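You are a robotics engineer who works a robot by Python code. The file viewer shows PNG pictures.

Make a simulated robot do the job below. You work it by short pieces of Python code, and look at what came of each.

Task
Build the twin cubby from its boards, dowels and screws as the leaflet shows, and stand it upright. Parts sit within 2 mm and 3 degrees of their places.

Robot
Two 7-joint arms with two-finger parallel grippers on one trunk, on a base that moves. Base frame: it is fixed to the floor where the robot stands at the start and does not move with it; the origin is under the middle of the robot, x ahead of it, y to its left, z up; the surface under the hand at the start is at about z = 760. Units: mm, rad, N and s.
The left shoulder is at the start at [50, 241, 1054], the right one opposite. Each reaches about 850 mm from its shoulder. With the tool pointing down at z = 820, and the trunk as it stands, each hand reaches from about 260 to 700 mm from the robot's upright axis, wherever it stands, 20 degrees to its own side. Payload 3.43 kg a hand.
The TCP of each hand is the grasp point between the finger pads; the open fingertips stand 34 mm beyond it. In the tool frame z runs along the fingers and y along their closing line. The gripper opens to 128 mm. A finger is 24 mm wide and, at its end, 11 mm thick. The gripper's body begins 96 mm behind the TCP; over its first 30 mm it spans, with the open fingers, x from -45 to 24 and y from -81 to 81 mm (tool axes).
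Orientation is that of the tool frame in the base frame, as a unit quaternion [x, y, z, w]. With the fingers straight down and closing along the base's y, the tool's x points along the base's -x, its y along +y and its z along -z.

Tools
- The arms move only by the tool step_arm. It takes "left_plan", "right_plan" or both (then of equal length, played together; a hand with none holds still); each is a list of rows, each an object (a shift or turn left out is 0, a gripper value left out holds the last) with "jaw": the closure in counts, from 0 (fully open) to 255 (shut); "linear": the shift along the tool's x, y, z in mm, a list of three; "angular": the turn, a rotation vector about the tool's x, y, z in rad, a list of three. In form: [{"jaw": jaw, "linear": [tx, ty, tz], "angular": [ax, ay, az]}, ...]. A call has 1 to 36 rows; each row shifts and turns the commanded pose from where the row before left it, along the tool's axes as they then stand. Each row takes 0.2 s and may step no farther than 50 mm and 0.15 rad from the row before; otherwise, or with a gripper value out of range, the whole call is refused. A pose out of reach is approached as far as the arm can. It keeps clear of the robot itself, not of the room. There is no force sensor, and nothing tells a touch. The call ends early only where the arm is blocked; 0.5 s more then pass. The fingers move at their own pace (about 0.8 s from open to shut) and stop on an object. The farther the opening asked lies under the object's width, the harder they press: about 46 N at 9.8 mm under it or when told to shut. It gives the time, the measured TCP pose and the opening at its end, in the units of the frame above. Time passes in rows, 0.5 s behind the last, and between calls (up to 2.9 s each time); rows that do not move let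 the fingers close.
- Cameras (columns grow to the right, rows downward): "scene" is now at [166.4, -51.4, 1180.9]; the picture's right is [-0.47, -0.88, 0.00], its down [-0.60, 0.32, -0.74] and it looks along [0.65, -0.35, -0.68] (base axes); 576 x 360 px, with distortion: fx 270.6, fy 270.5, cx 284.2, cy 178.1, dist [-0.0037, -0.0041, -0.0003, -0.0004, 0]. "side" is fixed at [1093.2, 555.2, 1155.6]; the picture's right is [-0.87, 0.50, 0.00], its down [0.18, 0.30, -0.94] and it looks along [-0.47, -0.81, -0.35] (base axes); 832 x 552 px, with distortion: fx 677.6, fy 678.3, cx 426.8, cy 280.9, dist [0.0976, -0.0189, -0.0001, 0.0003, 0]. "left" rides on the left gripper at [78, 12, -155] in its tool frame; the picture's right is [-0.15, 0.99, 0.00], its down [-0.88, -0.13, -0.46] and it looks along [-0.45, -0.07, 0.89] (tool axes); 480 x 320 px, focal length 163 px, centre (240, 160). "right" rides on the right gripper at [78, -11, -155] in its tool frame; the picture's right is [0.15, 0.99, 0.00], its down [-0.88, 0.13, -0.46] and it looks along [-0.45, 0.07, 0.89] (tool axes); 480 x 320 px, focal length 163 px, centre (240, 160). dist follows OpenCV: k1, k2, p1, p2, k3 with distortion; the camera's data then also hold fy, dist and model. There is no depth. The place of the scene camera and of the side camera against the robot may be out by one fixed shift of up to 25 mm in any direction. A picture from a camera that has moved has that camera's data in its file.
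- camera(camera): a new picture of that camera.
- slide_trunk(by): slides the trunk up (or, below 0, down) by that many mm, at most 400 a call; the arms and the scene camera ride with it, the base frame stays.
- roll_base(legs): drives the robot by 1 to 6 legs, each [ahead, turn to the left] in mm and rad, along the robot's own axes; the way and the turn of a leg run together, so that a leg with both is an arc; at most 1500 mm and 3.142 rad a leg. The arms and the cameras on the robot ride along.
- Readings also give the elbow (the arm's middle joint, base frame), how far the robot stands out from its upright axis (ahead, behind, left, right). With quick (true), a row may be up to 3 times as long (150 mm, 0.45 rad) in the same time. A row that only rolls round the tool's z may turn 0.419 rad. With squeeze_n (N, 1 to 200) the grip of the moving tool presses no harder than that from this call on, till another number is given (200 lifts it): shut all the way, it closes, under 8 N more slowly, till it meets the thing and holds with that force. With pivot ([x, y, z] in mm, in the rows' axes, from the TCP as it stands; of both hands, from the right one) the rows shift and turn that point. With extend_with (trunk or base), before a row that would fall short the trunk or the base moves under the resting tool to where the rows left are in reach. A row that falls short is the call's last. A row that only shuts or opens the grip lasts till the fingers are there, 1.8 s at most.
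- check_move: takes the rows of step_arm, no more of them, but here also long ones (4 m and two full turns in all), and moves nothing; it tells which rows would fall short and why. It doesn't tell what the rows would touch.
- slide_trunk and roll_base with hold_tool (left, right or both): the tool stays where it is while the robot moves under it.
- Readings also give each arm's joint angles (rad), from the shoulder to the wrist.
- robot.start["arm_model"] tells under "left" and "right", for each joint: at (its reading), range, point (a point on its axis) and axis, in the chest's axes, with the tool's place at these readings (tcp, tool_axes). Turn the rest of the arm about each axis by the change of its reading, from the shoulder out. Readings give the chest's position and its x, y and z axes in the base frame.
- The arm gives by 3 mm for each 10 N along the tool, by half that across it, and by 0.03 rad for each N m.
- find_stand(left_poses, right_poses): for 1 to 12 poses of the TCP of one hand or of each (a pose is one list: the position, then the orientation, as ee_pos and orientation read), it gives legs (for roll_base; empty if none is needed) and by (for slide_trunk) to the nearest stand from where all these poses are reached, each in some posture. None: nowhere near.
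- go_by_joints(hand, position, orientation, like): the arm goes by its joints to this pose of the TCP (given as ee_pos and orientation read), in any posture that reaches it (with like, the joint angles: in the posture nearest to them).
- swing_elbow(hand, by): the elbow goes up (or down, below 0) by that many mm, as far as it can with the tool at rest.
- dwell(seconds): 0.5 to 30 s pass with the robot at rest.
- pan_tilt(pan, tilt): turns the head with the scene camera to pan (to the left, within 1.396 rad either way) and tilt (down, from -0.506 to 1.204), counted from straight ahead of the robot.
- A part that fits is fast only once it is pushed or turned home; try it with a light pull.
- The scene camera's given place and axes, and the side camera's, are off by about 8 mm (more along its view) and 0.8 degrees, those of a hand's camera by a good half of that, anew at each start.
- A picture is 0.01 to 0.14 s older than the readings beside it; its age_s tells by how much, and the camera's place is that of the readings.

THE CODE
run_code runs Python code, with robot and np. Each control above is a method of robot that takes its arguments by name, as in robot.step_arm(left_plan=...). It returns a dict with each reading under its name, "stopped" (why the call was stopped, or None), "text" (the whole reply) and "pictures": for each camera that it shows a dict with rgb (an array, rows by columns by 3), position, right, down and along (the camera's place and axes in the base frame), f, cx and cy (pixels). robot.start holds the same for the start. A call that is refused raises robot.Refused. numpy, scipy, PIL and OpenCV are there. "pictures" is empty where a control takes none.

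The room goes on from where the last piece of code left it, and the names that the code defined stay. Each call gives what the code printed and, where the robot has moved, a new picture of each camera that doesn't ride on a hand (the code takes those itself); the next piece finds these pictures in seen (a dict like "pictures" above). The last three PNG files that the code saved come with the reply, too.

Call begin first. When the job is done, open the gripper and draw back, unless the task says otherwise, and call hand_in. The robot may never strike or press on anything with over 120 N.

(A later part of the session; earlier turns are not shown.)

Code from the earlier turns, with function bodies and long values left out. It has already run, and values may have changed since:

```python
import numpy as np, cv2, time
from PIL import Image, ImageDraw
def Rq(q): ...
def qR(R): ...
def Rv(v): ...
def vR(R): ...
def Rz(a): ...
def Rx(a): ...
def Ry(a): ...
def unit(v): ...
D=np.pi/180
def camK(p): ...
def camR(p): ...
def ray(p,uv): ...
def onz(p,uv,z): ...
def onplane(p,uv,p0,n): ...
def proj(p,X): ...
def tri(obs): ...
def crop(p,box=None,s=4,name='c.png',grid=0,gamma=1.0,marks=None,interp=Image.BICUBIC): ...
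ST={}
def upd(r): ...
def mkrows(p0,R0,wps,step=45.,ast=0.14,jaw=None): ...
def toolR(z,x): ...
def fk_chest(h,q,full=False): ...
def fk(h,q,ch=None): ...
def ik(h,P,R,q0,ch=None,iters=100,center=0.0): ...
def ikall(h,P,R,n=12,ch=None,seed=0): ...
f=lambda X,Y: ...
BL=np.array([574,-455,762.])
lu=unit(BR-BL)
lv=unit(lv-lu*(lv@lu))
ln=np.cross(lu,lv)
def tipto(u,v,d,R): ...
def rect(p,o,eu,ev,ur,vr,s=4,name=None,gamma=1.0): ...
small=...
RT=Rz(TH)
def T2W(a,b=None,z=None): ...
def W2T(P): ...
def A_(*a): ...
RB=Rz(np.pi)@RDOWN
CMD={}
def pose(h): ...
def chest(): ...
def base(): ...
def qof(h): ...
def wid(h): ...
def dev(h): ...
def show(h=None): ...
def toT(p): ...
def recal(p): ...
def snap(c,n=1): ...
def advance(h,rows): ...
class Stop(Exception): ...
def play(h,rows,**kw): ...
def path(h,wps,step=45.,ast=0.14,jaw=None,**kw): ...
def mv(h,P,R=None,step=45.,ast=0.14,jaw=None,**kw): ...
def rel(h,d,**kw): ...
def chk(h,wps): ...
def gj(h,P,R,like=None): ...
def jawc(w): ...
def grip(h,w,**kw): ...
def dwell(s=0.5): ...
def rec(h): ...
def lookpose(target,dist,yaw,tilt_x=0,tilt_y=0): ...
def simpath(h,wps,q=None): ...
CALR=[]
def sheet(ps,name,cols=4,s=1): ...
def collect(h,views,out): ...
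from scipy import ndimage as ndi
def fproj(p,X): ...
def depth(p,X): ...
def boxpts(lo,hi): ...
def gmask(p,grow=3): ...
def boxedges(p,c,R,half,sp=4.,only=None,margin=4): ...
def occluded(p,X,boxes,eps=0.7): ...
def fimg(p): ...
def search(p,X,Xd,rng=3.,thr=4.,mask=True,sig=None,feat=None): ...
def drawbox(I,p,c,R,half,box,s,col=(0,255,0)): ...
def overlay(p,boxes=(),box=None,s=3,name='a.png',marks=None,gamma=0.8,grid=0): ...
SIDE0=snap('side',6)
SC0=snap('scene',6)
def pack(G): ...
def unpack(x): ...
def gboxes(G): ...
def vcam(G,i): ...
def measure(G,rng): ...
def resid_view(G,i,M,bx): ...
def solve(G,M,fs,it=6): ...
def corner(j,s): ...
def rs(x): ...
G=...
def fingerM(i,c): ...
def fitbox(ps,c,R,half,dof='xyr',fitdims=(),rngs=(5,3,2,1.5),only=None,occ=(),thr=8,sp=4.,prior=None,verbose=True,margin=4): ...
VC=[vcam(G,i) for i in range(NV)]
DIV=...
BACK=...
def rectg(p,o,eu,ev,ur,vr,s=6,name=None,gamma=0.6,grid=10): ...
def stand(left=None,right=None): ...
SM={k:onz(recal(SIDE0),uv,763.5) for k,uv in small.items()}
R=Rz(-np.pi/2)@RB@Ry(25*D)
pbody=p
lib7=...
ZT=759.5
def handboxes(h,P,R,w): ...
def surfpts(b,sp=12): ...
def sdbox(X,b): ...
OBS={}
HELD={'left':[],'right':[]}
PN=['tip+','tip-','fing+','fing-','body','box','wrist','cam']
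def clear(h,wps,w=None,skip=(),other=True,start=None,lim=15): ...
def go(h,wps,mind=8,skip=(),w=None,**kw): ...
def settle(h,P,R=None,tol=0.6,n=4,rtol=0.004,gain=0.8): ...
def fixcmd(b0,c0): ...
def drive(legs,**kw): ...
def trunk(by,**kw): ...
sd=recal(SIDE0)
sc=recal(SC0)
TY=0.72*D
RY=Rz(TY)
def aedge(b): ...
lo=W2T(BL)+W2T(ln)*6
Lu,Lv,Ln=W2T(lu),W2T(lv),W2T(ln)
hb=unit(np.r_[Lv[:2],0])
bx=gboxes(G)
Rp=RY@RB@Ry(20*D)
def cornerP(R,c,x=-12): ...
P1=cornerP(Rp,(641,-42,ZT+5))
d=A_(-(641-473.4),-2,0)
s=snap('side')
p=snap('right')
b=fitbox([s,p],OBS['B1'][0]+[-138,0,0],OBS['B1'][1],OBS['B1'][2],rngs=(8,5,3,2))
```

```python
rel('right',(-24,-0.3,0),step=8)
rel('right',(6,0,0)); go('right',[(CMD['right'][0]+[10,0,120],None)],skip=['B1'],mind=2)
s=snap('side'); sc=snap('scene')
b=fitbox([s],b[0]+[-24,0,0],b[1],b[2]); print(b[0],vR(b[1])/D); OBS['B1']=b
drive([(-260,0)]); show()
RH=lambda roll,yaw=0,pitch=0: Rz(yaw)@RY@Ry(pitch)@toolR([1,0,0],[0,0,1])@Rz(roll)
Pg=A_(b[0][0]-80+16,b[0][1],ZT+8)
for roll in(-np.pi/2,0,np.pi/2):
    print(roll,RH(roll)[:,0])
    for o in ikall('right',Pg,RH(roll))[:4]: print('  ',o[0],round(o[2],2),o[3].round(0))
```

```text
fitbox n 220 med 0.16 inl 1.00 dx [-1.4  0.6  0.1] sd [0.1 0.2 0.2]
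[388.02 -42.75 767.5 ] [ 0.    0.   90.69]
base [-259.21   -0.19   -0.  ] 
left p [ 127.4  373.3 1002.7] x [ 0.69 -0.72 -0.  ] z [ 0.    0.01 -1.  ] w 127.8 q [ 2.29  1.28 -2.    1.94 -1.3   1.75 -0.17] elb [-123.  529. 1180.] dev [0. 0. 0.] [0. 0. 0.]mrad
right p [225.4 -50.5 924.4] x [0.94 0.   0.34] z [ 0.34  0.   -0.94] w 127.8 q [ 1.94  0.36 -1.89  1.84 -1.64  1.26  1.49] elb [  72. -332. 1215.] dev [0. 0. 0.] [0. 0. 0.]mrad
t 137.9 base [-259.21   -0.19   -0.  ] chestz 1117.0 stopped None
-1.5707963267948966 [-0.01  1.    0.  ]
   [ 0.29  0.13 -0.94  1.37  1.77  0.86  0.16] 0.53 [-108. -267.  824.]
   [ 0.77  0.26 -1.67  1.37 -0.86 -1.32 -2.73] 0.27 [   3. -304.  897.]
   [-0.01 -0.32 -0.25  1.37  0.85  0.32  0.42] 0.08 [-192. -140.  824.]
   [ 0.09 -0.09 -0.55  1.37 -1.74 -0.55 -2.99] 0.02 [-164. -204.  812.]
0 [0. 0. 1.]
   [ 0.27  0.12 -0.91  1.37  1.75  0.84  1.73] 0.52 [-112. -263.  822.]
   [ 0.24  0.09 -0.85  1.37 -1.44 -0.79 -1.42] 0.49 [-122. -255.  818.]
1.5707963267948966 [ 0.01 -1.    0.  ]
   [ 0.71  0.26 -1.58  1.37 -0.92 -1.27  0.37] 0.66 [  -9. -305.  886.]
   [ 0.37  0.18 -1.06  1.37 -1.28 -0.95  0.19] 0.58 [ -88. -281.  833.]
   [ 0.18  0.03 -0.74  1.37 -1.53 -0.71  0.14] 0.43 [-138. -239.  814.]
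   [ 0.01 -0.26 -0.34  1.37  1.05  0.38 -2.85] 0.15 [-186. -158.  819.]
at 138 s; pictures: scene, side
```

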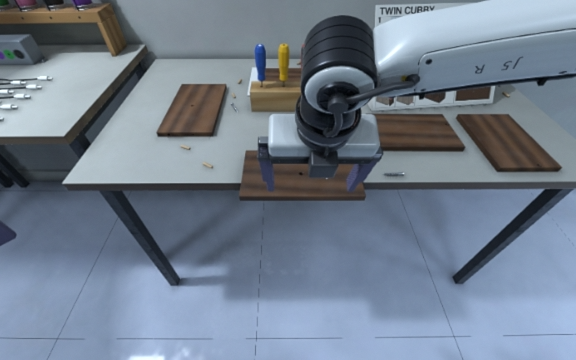

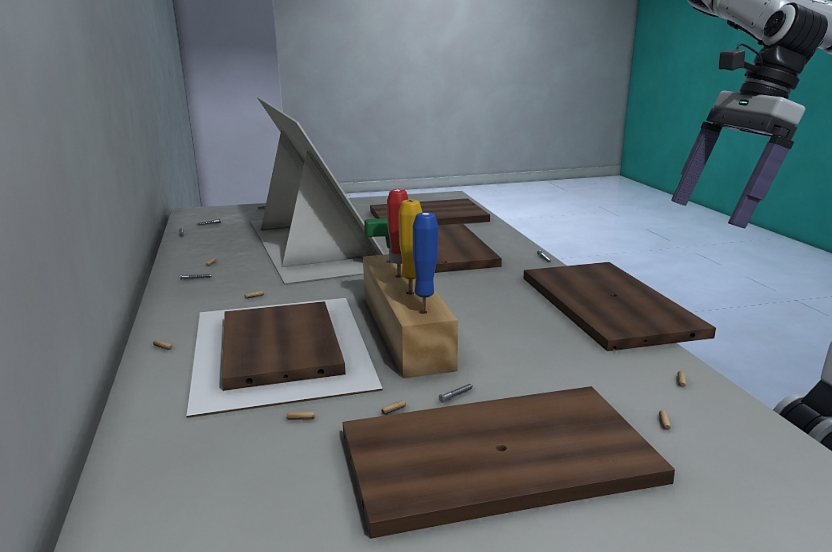

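```python
lib8 = r'''
def jpath(h,q1,n=14):
    q0=qof(h); return [fk(h,q0+(np.array(q1)-q0)*i/n) for i in range(1,n+1)]
def gjc(h,P,R,like,mind=30,skip=()):
    q,e,m,el=ik(h,P,R,like,iters=60)
    if e>2: raise Stop('no ik %s %.1f'%(q,e))
    wp=jpath(h,q); c=clear(h,wp,lim=mind,skip=skip)
    if c: raise Stop('joint path near: %s'%c)
    gj(h,P,R,like=q); show(h)
def fused(h):
    return pose(h)
'''
open('lib8.py','w').write(lib8); exec(lib8)
gjc('right',A_(230,-43,900),RH(-np.pi/2),[0.77,0.26,-1.67,1.37,-0.86,-1.32,-2.7])
Rg=RH(-np.pi/2); Pg=A_(b[0][0]-80+16,b[0][1],ZT+8)
grip('right',50)
go('right',[(Pg+[-75,0,0],Rg)]); print(settle('right',Pg+[-75,0,0],Rg)); show('right')
print(clear('right',[(Pg,Rg)]))
p=snap('right'); overlay(p,[OBS['B1'],OBS['table']],s=2)
print(chk('right',[(Pg,Rg),(Pg+[0,0,190],Rg),(Pg+[0,0,190],RH(0)),(Pg+[0,0,190],RH(np.pi/2)),(Pg,RH(np.pi/2))]))
```

```text
right p [230.2 -43.1 900.2] x [-0.02  1.    0.  ] z [1.   0.02 0.  ] w 127.8 q [ 1.06  0.36 -1.89  2.04 -0.62 -1.8  -2.94] elb [  49. -333.  967.] dev [ 0.2 -0.1  0.2] [ 1. -1.  3.]mrad
[ 0.5   0.43 -1.  ]
right p [248.5 -43.2 768.5] x [-0.01  1.    0.  ] z [ 1.    0.01 -0.  ] w 49.8 q [ 0.88  0.27 -1.98  1.59 -0.74 -1.63 -2.67] elb [  22. -308.  917.] dev [-0.9  0.1  0.3] [ 1.  4. -2.]mrad
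{'table': (5.0, 'tip-', 0)}
every row is in reach
at 149 s; pictures: scene, side, a.png
```

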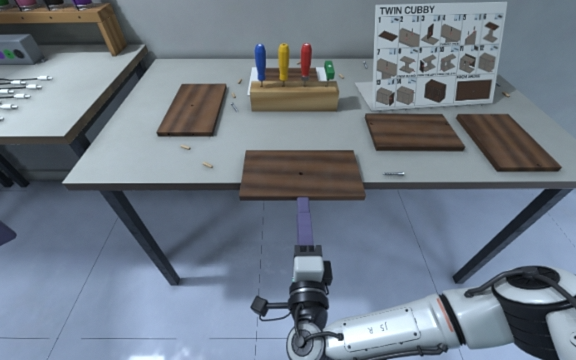

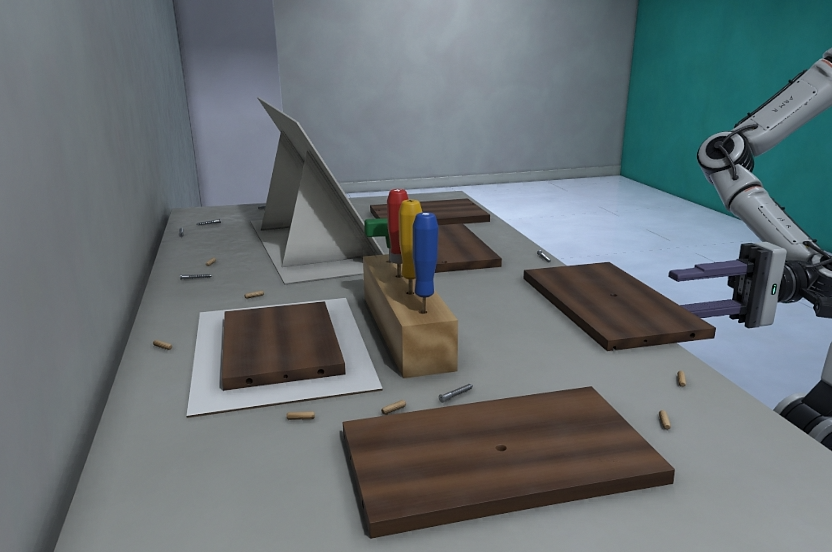

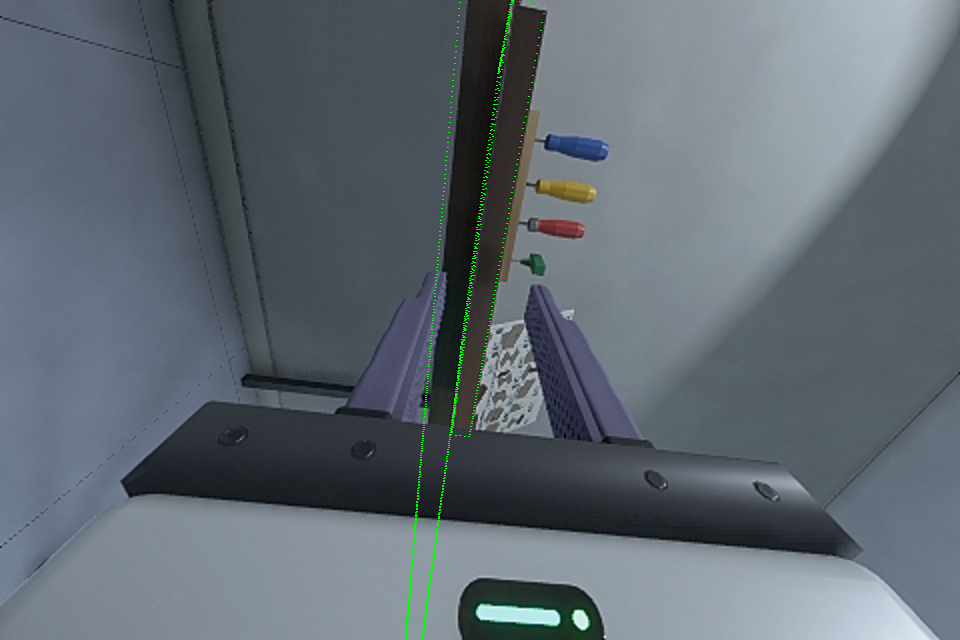

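```python
rel('right',Pg-pose('right')[0],step=20); print(settle('right',Pg,Rg,n=2)); show('right')
print(grip('right',0)); show('right')
def attach(h,name):
    P,R=pose(h); c,Rb,hf=OBS.pop(name); HELD[h]=[(R.T@(c-P),R.T@Rb,hf)]
def heldbox(h,i=0):
    P,R=pose(h); b=HELD[h][i]; return (P+R@b[0],R@b[1],b[2])
def sethold(h,b):
    P,R=pose(h); HELD[h]=[(R.T@(b[0]-P),R.T@b[1],b[2])]
attach('right','B1')
rel('right',(0,0,30),step=10); show('right')
go('right',[(Pg+[0,0,100],Rg),(Pg+[0,0,190],RH(-1.2)),(Pg+[0,0,190],RH(0)),(Pg+[0,0,190],RH(0.5))],ast=0.1,step=30); show('right')
s=snap('side',3)
bb=fitbox([s],*heldbox('right'),dof='xyzpqr'); print(HELD['right'][0][0]); sethold('right',bb); print(HELD['right'][0][0],vR(HELD['right'][0][1]))
overlay(s,[bb],(480,80,832,380),3.5)
```

```text
[-0.08 -0.99 -0.9 ]
right p [324.1 -41.8 768.4] x [-0.01  1.    0.  ] z [1.   0.01 0.  ] w 49.8 q [ 0.93  0.22 -1.92  1.37 -0.69 -1.44 -2.6 ] elb [  37. -294.  930.] dev [-0.8  0.   0.1] [ 4. -5. -2.]mrad
16.0
right p [324.2 -42.1 768.4] x [-0.01  1.   -0.  ] z [ 1.    0.01 -0.  ] w 16.0 q [ 0.93  0.23 -1.92  1.37 -0.68 -1.43 -2.61] elb [  34. -295.  928.] dev [-0.7 -0.3  0.1] [ 2.  1. -2.]mrad
right p [325.8 -40.6 798.1] x [-0.01  1.    0.  ] z [ 1.    0.01 -0.01] w 16.0 q [ 1.    0.26 -1.91  1.48 -0.62 -1.46 -2.67] elb [  48. -302.  944.] dev [ 1.   1.1 -0.2] [ 3. 10. -3.]mrad
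right p [323.1 -43.6 958.3] x [ 0.01 -0.48  0.88] z [ 1.    0.01 -0.  ] w 16.0 q [ 0.75  0.34 -1.22  1.9  -0.67 -1.32 -1.31] elb [   1. -330.  904.] dev [-1.  -0.9  0.8] [-4.  1. -1.]mrad
fitbox n 213 med 0.07 inl 0.98 dx [ 0.9 -0.7 -2.  -0.2 -0.   0.8] sd [0.4 0.7 0.2 0.3 0.2 0.2]
[-1.48 -0.77 63.83]
[-2.95  0.8  64.72] [-1.57 -0.   -0.  ]
at 159 s; pictures: scene, side, a.png
```

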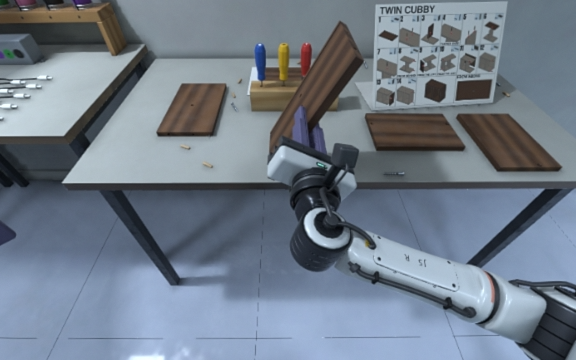

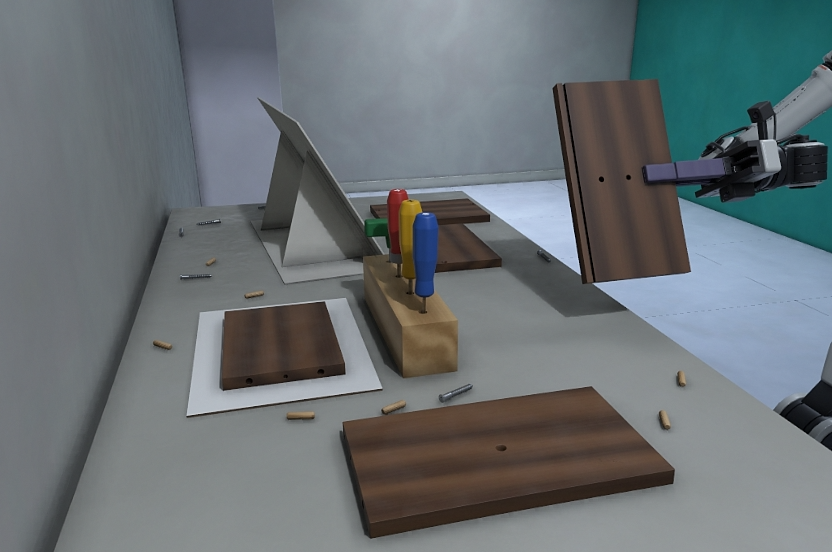

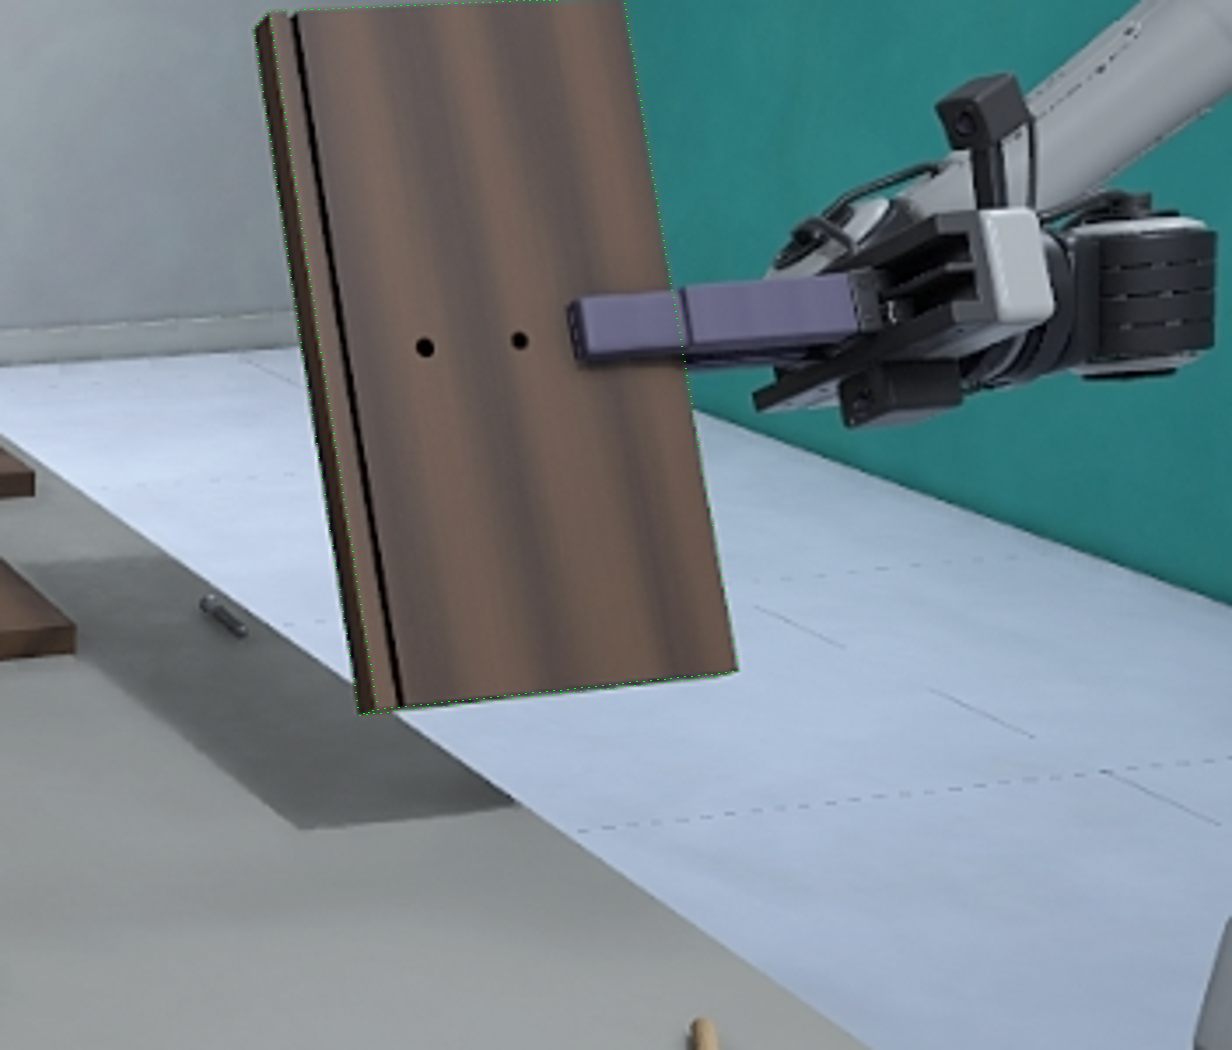

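```python
Rg2=RH(np.pi/2)
go('right',[(Pg+[-1,0,190],Rg2),(Pg+[-1,0,25],Rg2)],ast=0.1,step=30,mind=4)
print(settle('right',Pg+[-1,0,25],Rg2)); show('right')
rel('right',(0,0,-25),step=6); show('right')
def detach(h,name):
    OBS[name]=heldbox(h); HELD[h]=[]
detach('right','B1')
print(grip('right',45)); 
rel('right',(-70,0,0),step=25)
s=snap('side'); b=fitbox([s],A_(*OBS['B1'][0][:2],ZT+8),Rz(TY+np.pi/2),(144,80,8)); print(b[0],vR(b[1])/D); OBS['B1']=b
# push with the two open fingertips side by side, hand pitched down
Rpush=RH(0,0,35*D)
P0_=cornerP(Rpush,(b[0][0]-80-25,b[0][1],ZT+3))
go('right',[(A_(225,-43,800),Rg2),(P0_+[-15,0,25],Rpush)],w=128); grip('right',128)
show('right'); print(P0_, clear('right',[(P0_,Rpush),(P0_+[140,0,0],Rpush)],skip=['B1']))
```

```text
[-0.49  1.68 -0.6 ]
right p [323.5 -44.4 793.1] x [ 0.02 -1.    0.  ] z [ 1.    0.02 -0.  ] w 16.0 q [ 0.38  0.22 -1.06  1.48 -1.19 -0.96  0.09] elb [ -85. -290.  836.] dev [ 1.1 -1.2  0. ] [1. 4. 3.]mrad
right p [321.1 -43.3 767.5] x [ 0.02 -1.    0.  ] z [ 1.    0.02 -0.  ] w 16.0 q [ 0.38  0.2  -1.08  1.38 -1.26 -0.96  0.2 ] elb [ -84. -287.  834.] dev [-1.3 -0.1 -0.6] [1. 4. 3.]mrad
44.8
fitbox n 214 med 0.13 inl 0.99 dx [ 0.8 -1.4  0.8] sd [0.1 0.2 0.1]
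[386.57 -40.48 767.5 ] [ 0.    0.   91.17]
right p [246.1 -41.5 817. ] x [0.57 0.01 0.82] z [ 0.82  0.01 -0.57] w 127.9 q [ 0.73  0.36 -1.28  1.99 -0.12 -1.57 -1.85] elb [  -8. -332.  898.] dev [ 0.5 -0.8  0.2] [-1. -1. -3.]mrad
[260.6  -40.74 791.83] {'table': (3.0, 'tip+', 1)}
at 174 s; pictures: scene, side
```

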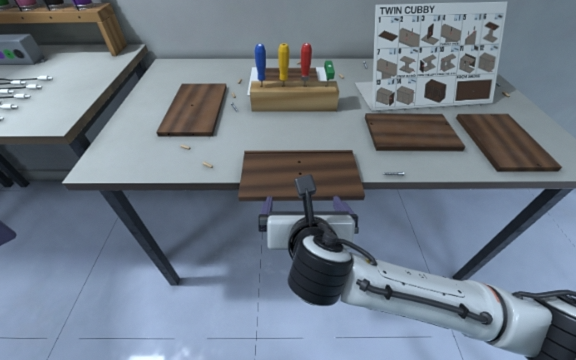

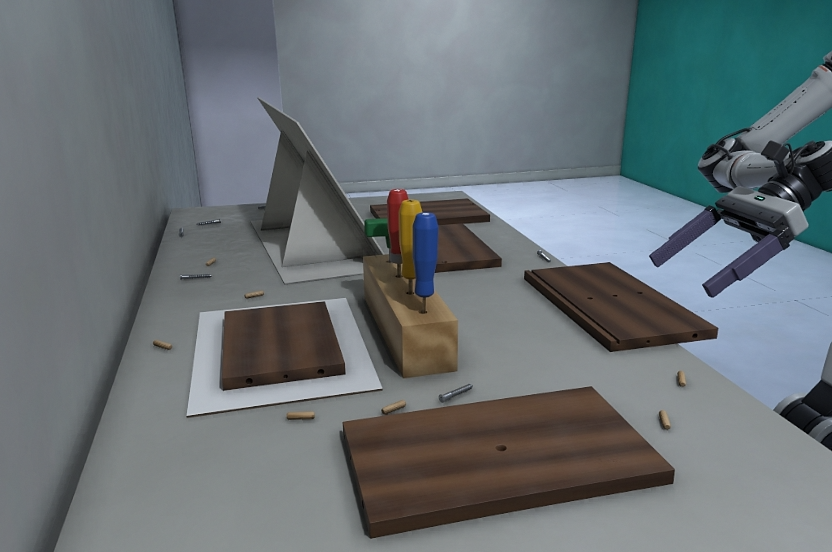

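```python
Pl=lambda a,z: cornerP(Rpush,(a,-41,z),x=12)
go('right',[(Pl(290,771),Rpush)],mind=4); settle('right',Pl(290,771),Rpush,n=2)
rel('right',(70,0.9,0),step=10)
rel('right',(-8,0,0)); rel('right',(0,0,12.5),step=8)
print(cornerP(Rpush,(0,0,0)), pose('right')[0]-cornerP(Rpush,(0,0,0)))
rel('right',(70,0.9,0),step=10); show('right')
rel('right',(-10,0,15)); go('right',[(A_(400,-41,880),RH(0,0,45*D))],skip=['B1'])
s=snap('side',3); p=snap('right',3)
b=fitbox([s,p],A_(500,-40,ZT+8),Rz(TY+np.pi/2),(144,80,8),rngs=(10,6,3,2,1.5)); print(b[0],vR(b[1])/D); OBS['B1']=b
overlay(p,[b],s=2.5)
ims=[rectg(c,b[0]+[0,0,8],b[1][:,1],b[1][:,0],(-88,88),(-20,20),8) for c in (p,s)]
Image.fromarray(np.vstack(ims)).save('b.png')
```

```text
[-20.97  -0.26  29.33] [339.13 -38.63 762.47]
right p [386.6 -36.5 793.1] x [0.57 0.01 0.82] z [ 0.82  0.01 -0.57] w 127.8 q [ 0.89  0.23 -1.22  1.43  0.02 -1.17 -1.93] elb [  37. -294.  928.] dev [-0.6  1.7  0.5] [-2. -4.  0.]mrad
fitbox n 388 med 0.24 inl 0.89 dx [-4.2  2.9  0.7] sd [0.1 0.1 0.1]
[495.79 -37.13 767.5 ] [ 0.    0.   91.13]
at 182 s; pictures: scene, side, a.png, b.png
```

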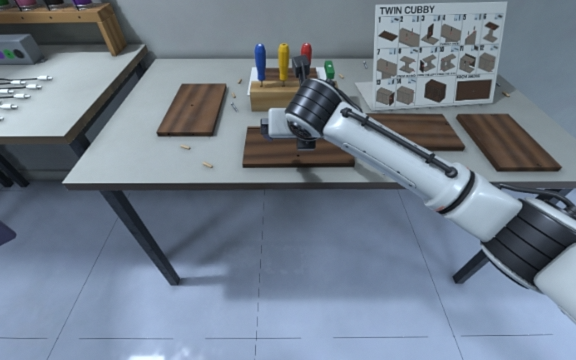

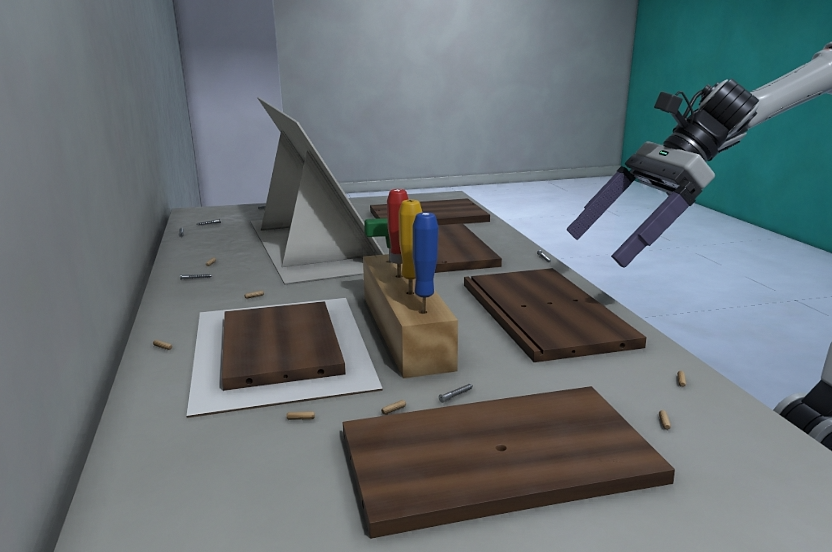

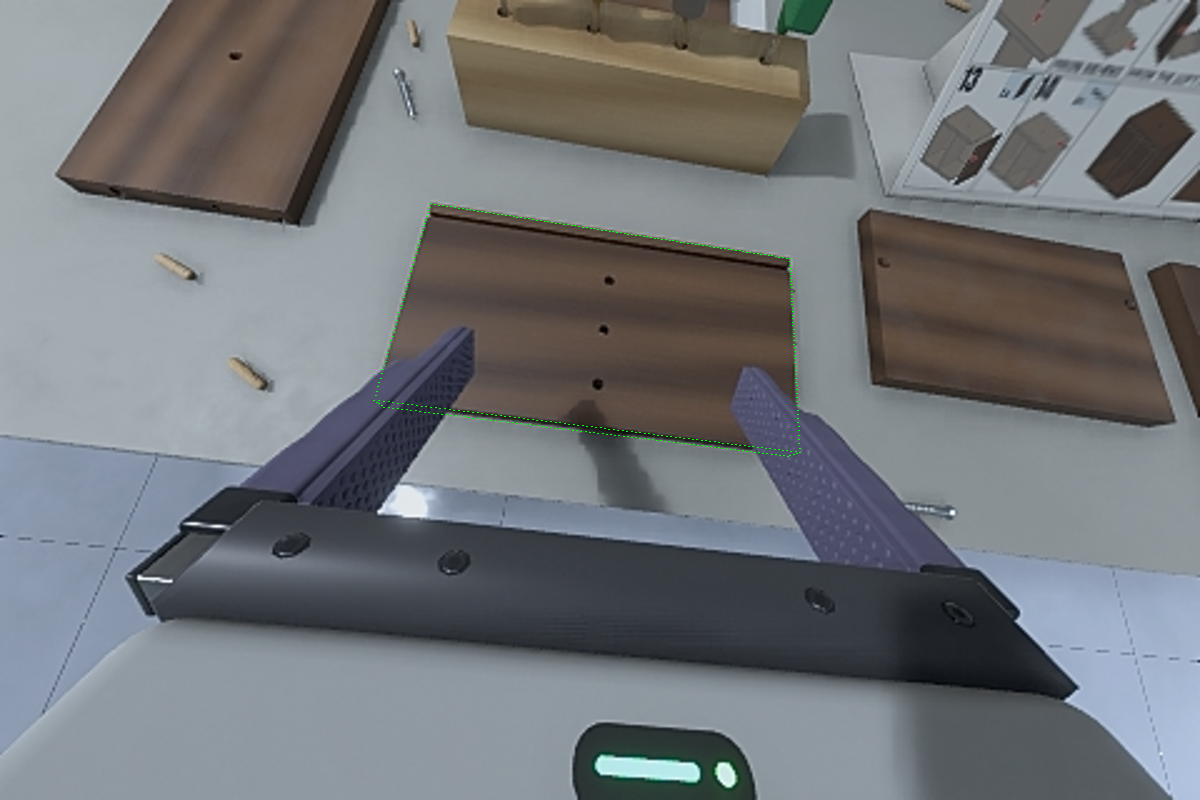

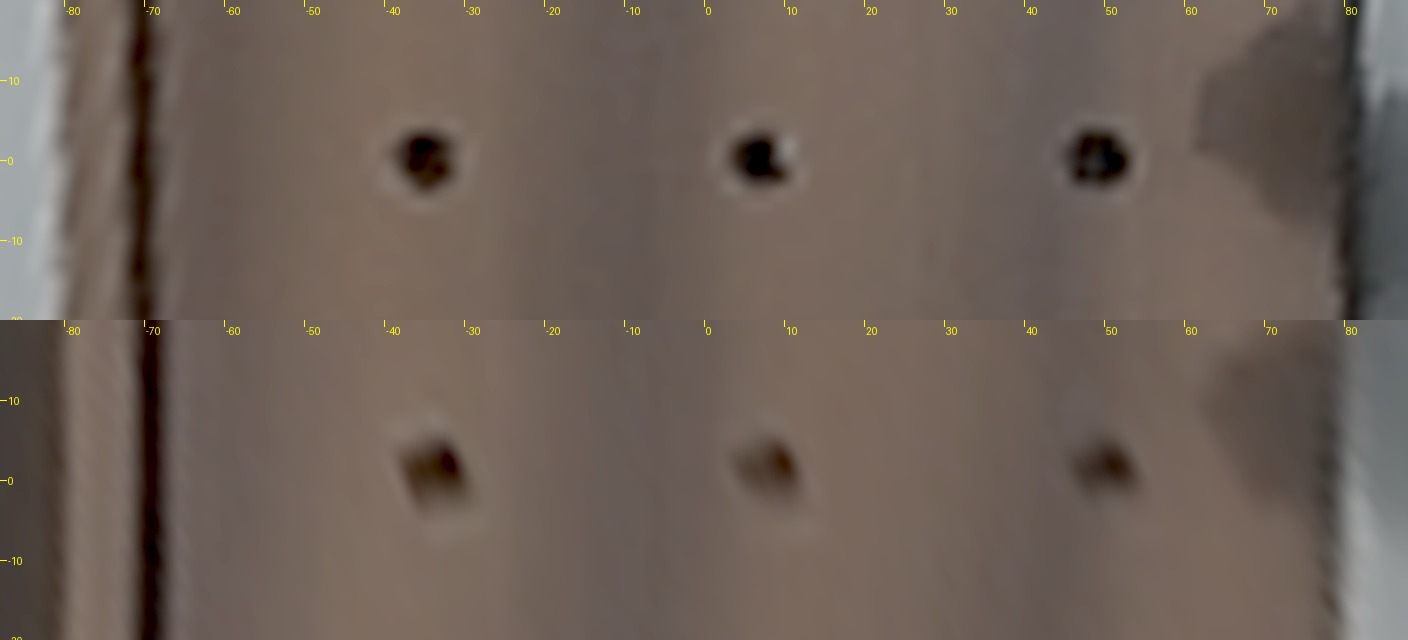

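```python
lib9 = r'''
def rb(x,y,z):
    a,b,t=base(); return A_(a,b,0)+Rz(t)@A_(x,y,z)
def rbR(R): return Rz(base()[2])@R
QDOWN=[2.05,0.9,-1.85,1.85,-1.3,1.6,0.9]
def findsmall(p,c,kind='d',z=None,r=35,show_=None):
    z=ZT+(4 if kind=='d' else 4) if z is None else z
    im=rect(p,A_(c[0],c[1],z),(1,0,0),(0,1,0),(-r,r),(-r,r),4).astype(np.float32)
    if kind=='d':
        f=(im[...,0]-im[...,2])/(im.sum(2)/3+30); f-=np.median(f); 
    else:
        g=im.mean(2); f=np.abs(g-cv2.medianBlur(g.astype(np.uint8),61)); f=cv2.GaussianBlur(f,(0,0),4)
    yy,xx=np.mgrid[:f.shape[0],:f.shape[1]]; U=-r+xx/4; V=r-yy/4
    near=U**2+V**2<15**2
    m=f>0.45*np.percentile(f[near],97); lab,n=ndi.label(m)
    k=np.argmax([(near&(lab==i)).sum() for i in range(1,n+1)])+1; m=lab==k
    X=np.c_[U[m],V[m]]; mu=X.mean(0); w,v=np.linalg.eigh(np.cov(X.T)); d=v[:,1]; s=(X-mu)@d; lo,hi=np.percentile(s,[0.5,99.5])
    ce=A_(c[0]+mu[0]+d[0]*(lo+hi)/2,c[1]+mu[1]+d[1]*(lo+hi)/2,z); ang=np.arctan2(d[1],d[0])
    if ang>np.pi/2: ang-=np.pi
    if ang<-np.pi/2: ang+=np.pi
    vis=(255*(im/255).clip(0,1)**0.7).astype(np.uint8); vis[m&~ndi.binary_erosion(m)]=(0,255,0)
    if show_ is not None: show_.append(vis)
    return ce,ang,hi-lo,np.sqrt(12*w[0])
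'''
open('lib9.py','w').write(lib9); exec(lib9)
go('right',[(A_(200,-250,1000),RH(0,0,55*D))])
gjc('right',rb(400,-330,1000),rbR(RB),QDOWN)
drive([(230,0)])
go('left',[(A_(400,235,860),RB)])
p=snap('left',3); vis=[]
for k in('d1','d2'):
    r=findsmall(p,SM[k],show_=vis); print(k,r[0],r[1]/D,r[2:]); SM[k]=r[:2]
    r=findsmall(snap('side',2),SM[k][0],show_=vis); print(k,r[0],r[1]/D,r[2:])
sheet(vis,'a.png'); show()
```

```text
right p [ 142.2 -331.6  999. ] x [ 1.   -0.01  0.  ] z [ 0. -0. -1.] w 127.9 q [ 2.07  1.17 -1.77  1.92 -1.3   1.75  0.76] elb [ -84. -518. 1178.] dev [-0.2  0.4 -1. ] [-2. -2. -1.]mrad
base [-28.58  -0.13   0.  ] 
d1 [418.98 196.12 763.5 ] 59.87138152904791 (np.float64(30.247034421169737), np.float64(8.151033930902141))
d1 [419.74 196.5  763.5 ] 59.15558329107995 (np.float64(37.94259497497406), np.float64(8.105490033849966))
d2 [489.62 272.66 763.5 ] 67.64515900639394 (np.float64(30.559035987832118), np.float64(7.898766396992661))
d2 [490.5  272.69 763.5 ] 65.22648817414978 (np.float64(36.86170739838141), np.float64(8.14446313190972))
left p [397.7 233.9 858. ] x [1. 0. 0.] z [ 0. -0. -1.] w 127.8 q [ 1.94  0.85 -2.1   1.94 -1.42  1.26  0.99] elb [ 225.  465. 1184.] dev [-2.3 -1.1 -2. ] [-2. -2.  2.]mrad
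right p [ 370.4 -329.8 1000.2] x [ 1. -0.  0.] z [ 0. -0. -1.] w 127.9 q [ 2.07  1.17 -1.77  1.92 -1.3   1.75  0.76] elb [ 145. -516. 1173.] dev [0.5 0.1 0.4] [0. 0. 0.]mrad
t 193.2 base [-28.08  -0.09   0.  ] chestz 1113.0 stopped None
at 193 s; pictures: scene, side, a.png
```

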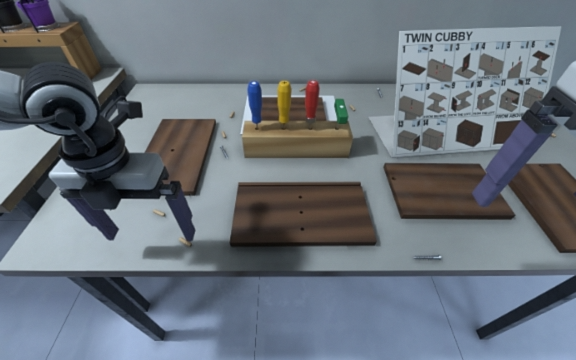

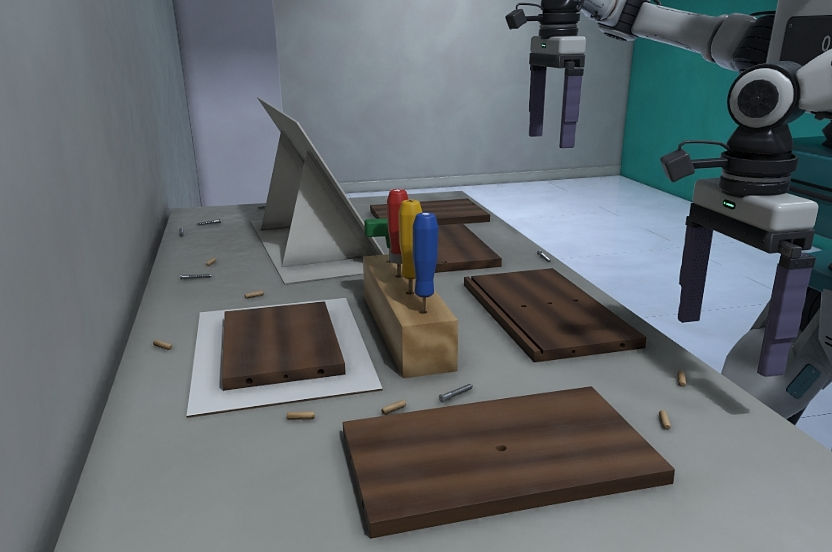

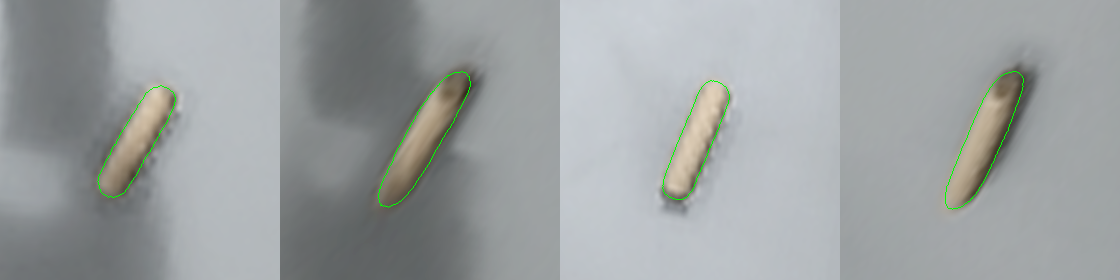

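```python
def pickR(yaw,phi,flip=False):
    R=Rz(yaw)@RB@Ry(phi)
    return R@Rz(np.pi) if flip else R
def pickpose(c,yaw,phi,back,h=0.7,flip=False):
    """lowest fingertip corner stands `back` mm behind the part's centre"""
    R=pickR(yaw,phi,flip); d=A_(np.cos(yaw),np.sin(yaw),0)
    return cornerP(R,A_(c[0],c[1],ZT+h)-d*back,12 if flip else -12),R
c,ang=SM['d1']
for yaw in(ang,ang-np.pi):
  for fl in(False,True):
    P,R=pickpose(c,yaw,50*D,10.5,flip=fl)
    print(round(yaw/D),fl,chk('left',[(P+[0,0,60],R),(P,R)])[:120])
    for o in ikall('left',P,R,n=8)[:2]: print('  ',o[0],round(o[2],2),o[3].round(0))
b=OBS['B1']; H1=b[0]+b[1]@A_(0,49.5,8); H2=b[0]+b[1]@A_(0,-34.5,8); print(H1,H2)
for yaw in (0,60,90,120,180):
    R=pickR(yaw*D,-40*D); 
    for o in ikall('left',H2+[0,0,50]-R[:,2]*30,R,n=8)[:2]: print(yaw,'  ',o[0],round(o[2],2),o[3].round(0))
```

```text
60 False every row is in reach
   [ 1.62  0.11 -2.19  1.81 -1.98  1.79  2.82] 0.18 [ 329.  260. 1116.]
   [ 0.12 -0.27 -0.54  1.81  2.04  1.85  1.17] 0.13 [ 73. 148. 821.]
60 True every row is in reach
   [ 1.69  0.06 -2.27  1.81 -1.9   1.7  -0.29] 0.3 [ 329.  244. 1136.]
   [ 1.56  0.15 -2.12  1.81  1.1  -1.86  2.79] 0.15 [ 328.  272. 1098.]
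-120 False every row is in reach
   [ 1.25  0.76 -1.59  1.04 -0.81  1.54 -1.96] 0.47 [ 246.  440. 1038.]
   [ 1.06  0.73 -1.19  1.04 -1.07  1.66 -1.87] 0.35 [ 235.  434. 1000.]
-120 True every row is in reach
   [ 1.3   0.76 -1.67  1.04 -0.76  1.52  1.16] 0.49 [ 249.  439. 1046.]
   [ 0.99  0.71 -1.04  1.04  1.97 -1.71 -1.85] 0.29 [231. 429. 986.]
[446.3 -38.1 775.5] [530.28 -36.44 775.5 ]
90    [ 1.48  0.37 -1.7   1.18 -1.01  0.93  2.14] 0.77 [ 314.  336. 1083.]
90    [ 1.08  0.28 -0.96  1.18  1.49 -1.32 -0.89] 0.68 [292. 311. 981.]
120    [ 0.89  0.34 -0.89  1.61  0.99 -1.23 -0.13] 0.74 [259. 329. 936.]
120    [ 0.77  0.22 -0.69  1.61 -2.28  1.37  2.91] 0.09 [243. 297. 905.]
180    [ 1.66  0.07 -1.93  1.63 -2.24  1.28 -1.36] 0.47 [ 329.  244. 1133.]
180    [ 1.18  0.12 -1.41  1.63  0.49 -1.6   1.4 ] 0.41 [307. 258. 997.]
at 193 s; pictures: scene, side
```

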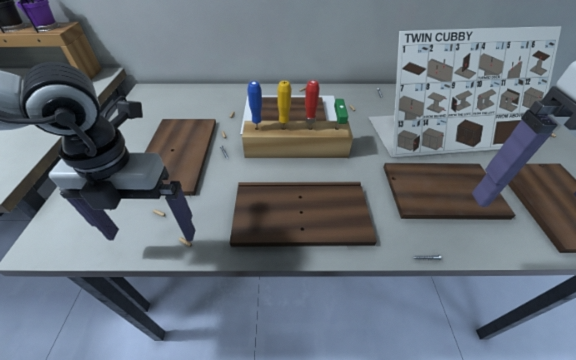

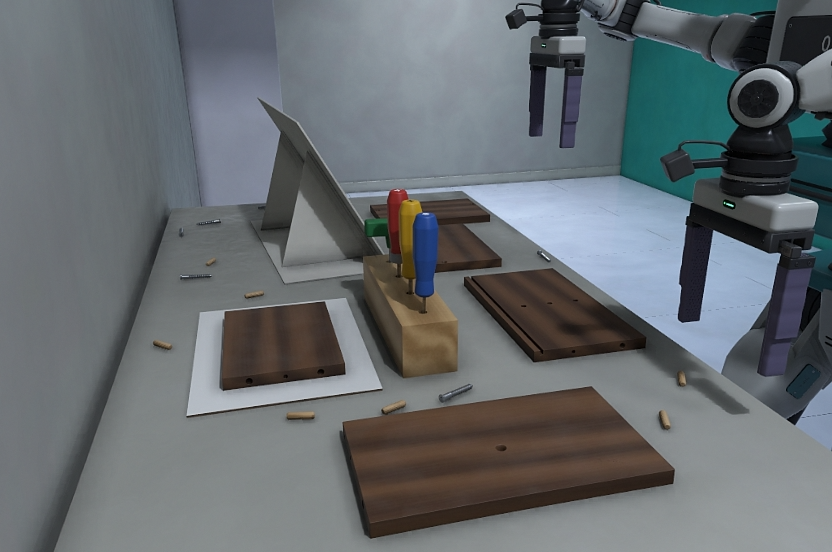

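```python
P,R=pickpose(c,ang-np.pi,50*D,10.5,flip=True)
grip('left',24)
go('left',[(P+[0,0,80],R),(P+[0,0,14],R)],mind=5); print(settle('left',P+[0,0,14],R)); show('left')
p=snap('left',2); vis=[]
r=findsmall(p,c,show_=vis); print(r[0],r[1]/D,r[2:])
I=overlay(p,[],(180,100,300,200),7,None,marks=[c],gamma=0.6)
s=snap('side'); u=fproj(s,c); I2=overlay(s,[],(u[0]-50,u[1]-70,u[0]+50,u[1]+30),7,None,marks=[c],gamma=0.6)
Image.fromarray(np.hstack([np.array(I),np.array(I2)])).save('a.png')
```

```text
[ 1.01 -0.04  0.35]
left p [432.4 221.1 804.9] x [ 0.31  0.56 -0.77] z [-0.38 -0.66 -0.64] w 24.1 q [ 1.51  0.75 -2.02  1.08 -0.51  1.44  1.08] elb [ 257.  439. 1084.] dev [ 0.4  0.1 -0.3] [-2. -1.  3.]mrad
[417.84 192.11 763.5 ] 59.31776644117575 (np.float64(41.154721922845454), np.float64(7.193952636588657))
at 199 s; pictures: scene, side, a.png
```

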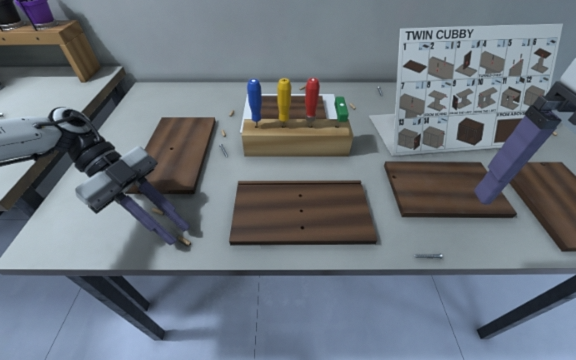

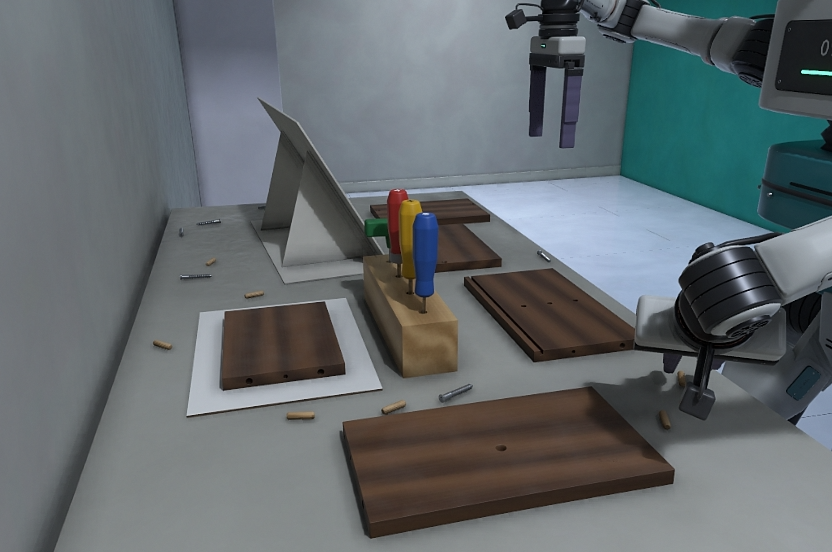

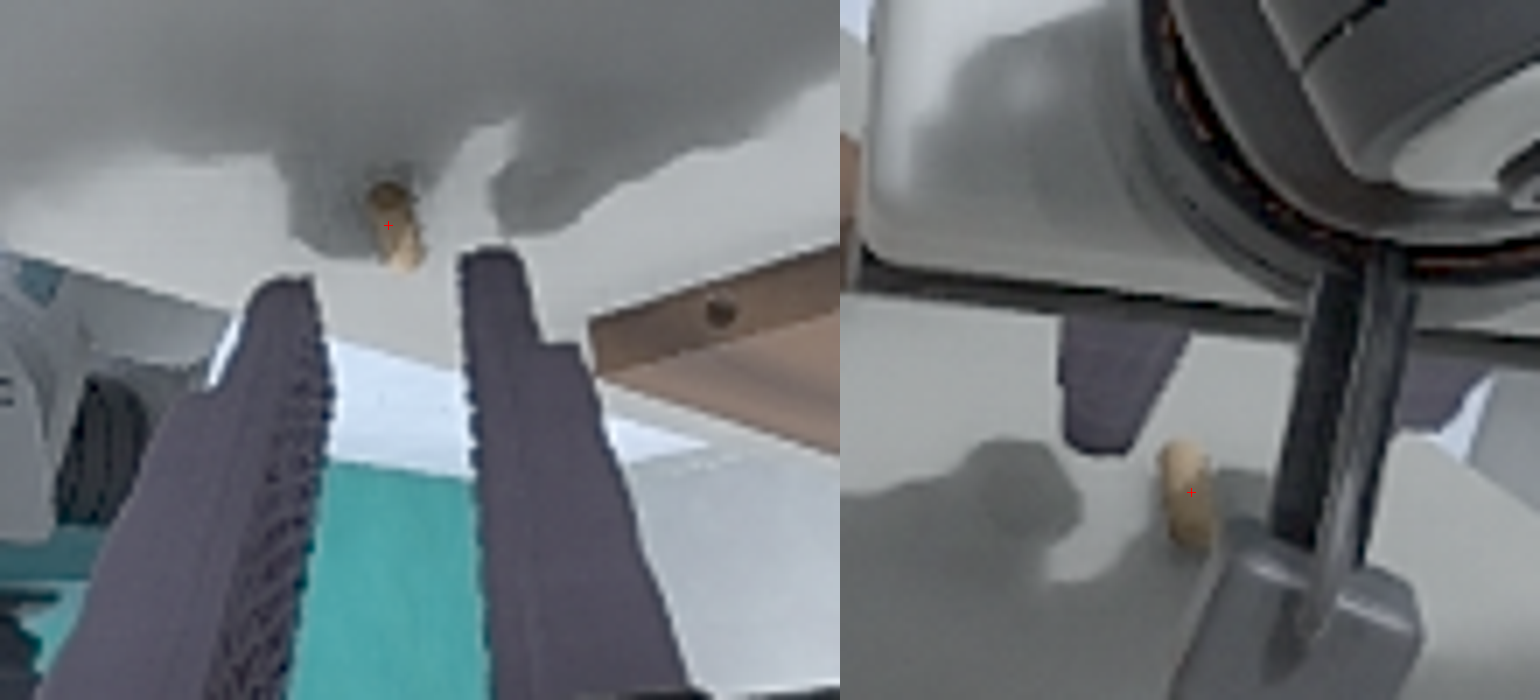

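```python
def lowz(h):
    P,R=pose(h); w=wid(h)/2
    return min((P+R@A_(x,y,34))[2] for x in(-12,12) for y in(-w,w))
rel('left',(0,0,-10),step=5); print(lowz('left'),dev('left')[0])
for i in range(5):
    rel('left',(0,0,-1.5)); print(round(lowz('left'),1),dev('left')[0], (pose('left')[0]-P).round(1))
rel('left',(0,0,2.5)); print(round(lowz('left'),1),dev('left')[0])
print(grip('left',0)); Pk=pose('left'); show('left')
rel('left',(0,0,25),step=8); show('left')
p=snap('left',2); I=overlay(p,[],(180,100,300,200),7,None,gamma=0.6)
s=snap('scene',2); u=fproj(s,c+[0,0,25]); I2=overlay(s,[],(u[0]-35,u[1]-35,u[0]+35,u[1]+35),10,None,gamma=0.6)
Image.fromarray(np.hstack([np.array(I),np.array(I2)])).save('a.png')
```

```text
764.4778805052591 [-0.4   0.23  0.26]
763.8 [ 0.3  -0.4   1.06] [-1.1 -0.5  3.6]
762.7 [ 0.29 -1.44  1.46] [-1.1 -1.5  2.5]
759.4 [ 0.18 -0.33 -0.34] [-1.2 -0.4 -0.8]
759.4 [ 0.3  -0.4   1.16] [-1.1 -0.5 -0.8]
759.4 [ 0.27 -0.3   2.66] [-1.1 -0.4 -0.8]
759.4 [ 0.21 -0.42  0.16]
5.8
left p [432.7 220.5 790.4] x [ 0.31  0.56 -0.77] z [-0.38 -0.67 -0.64] w 5.8 q [ 1.48  0.73 -2.02  1.05 -0.51  1.44  1.06] elb [ 260.  432. 1074.] dev [ 0.6 -0.5  0.2] [-6. -3.  5.]mrad
left p [432.2 219.6 815.5] x [ 0.31  0.56 -0.77] z [-0.39 -0.67 -0.64] w 5.8 q [ 1.52  0.76 -2.01  1.1  -0.52  1.45  1.11] elb [ 255.  443. 1086.] dev [ 0.1 -1.4  0.3] [-4.  0.  3.]mrad
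at 205 s; pictures: scene, side, a.png
```

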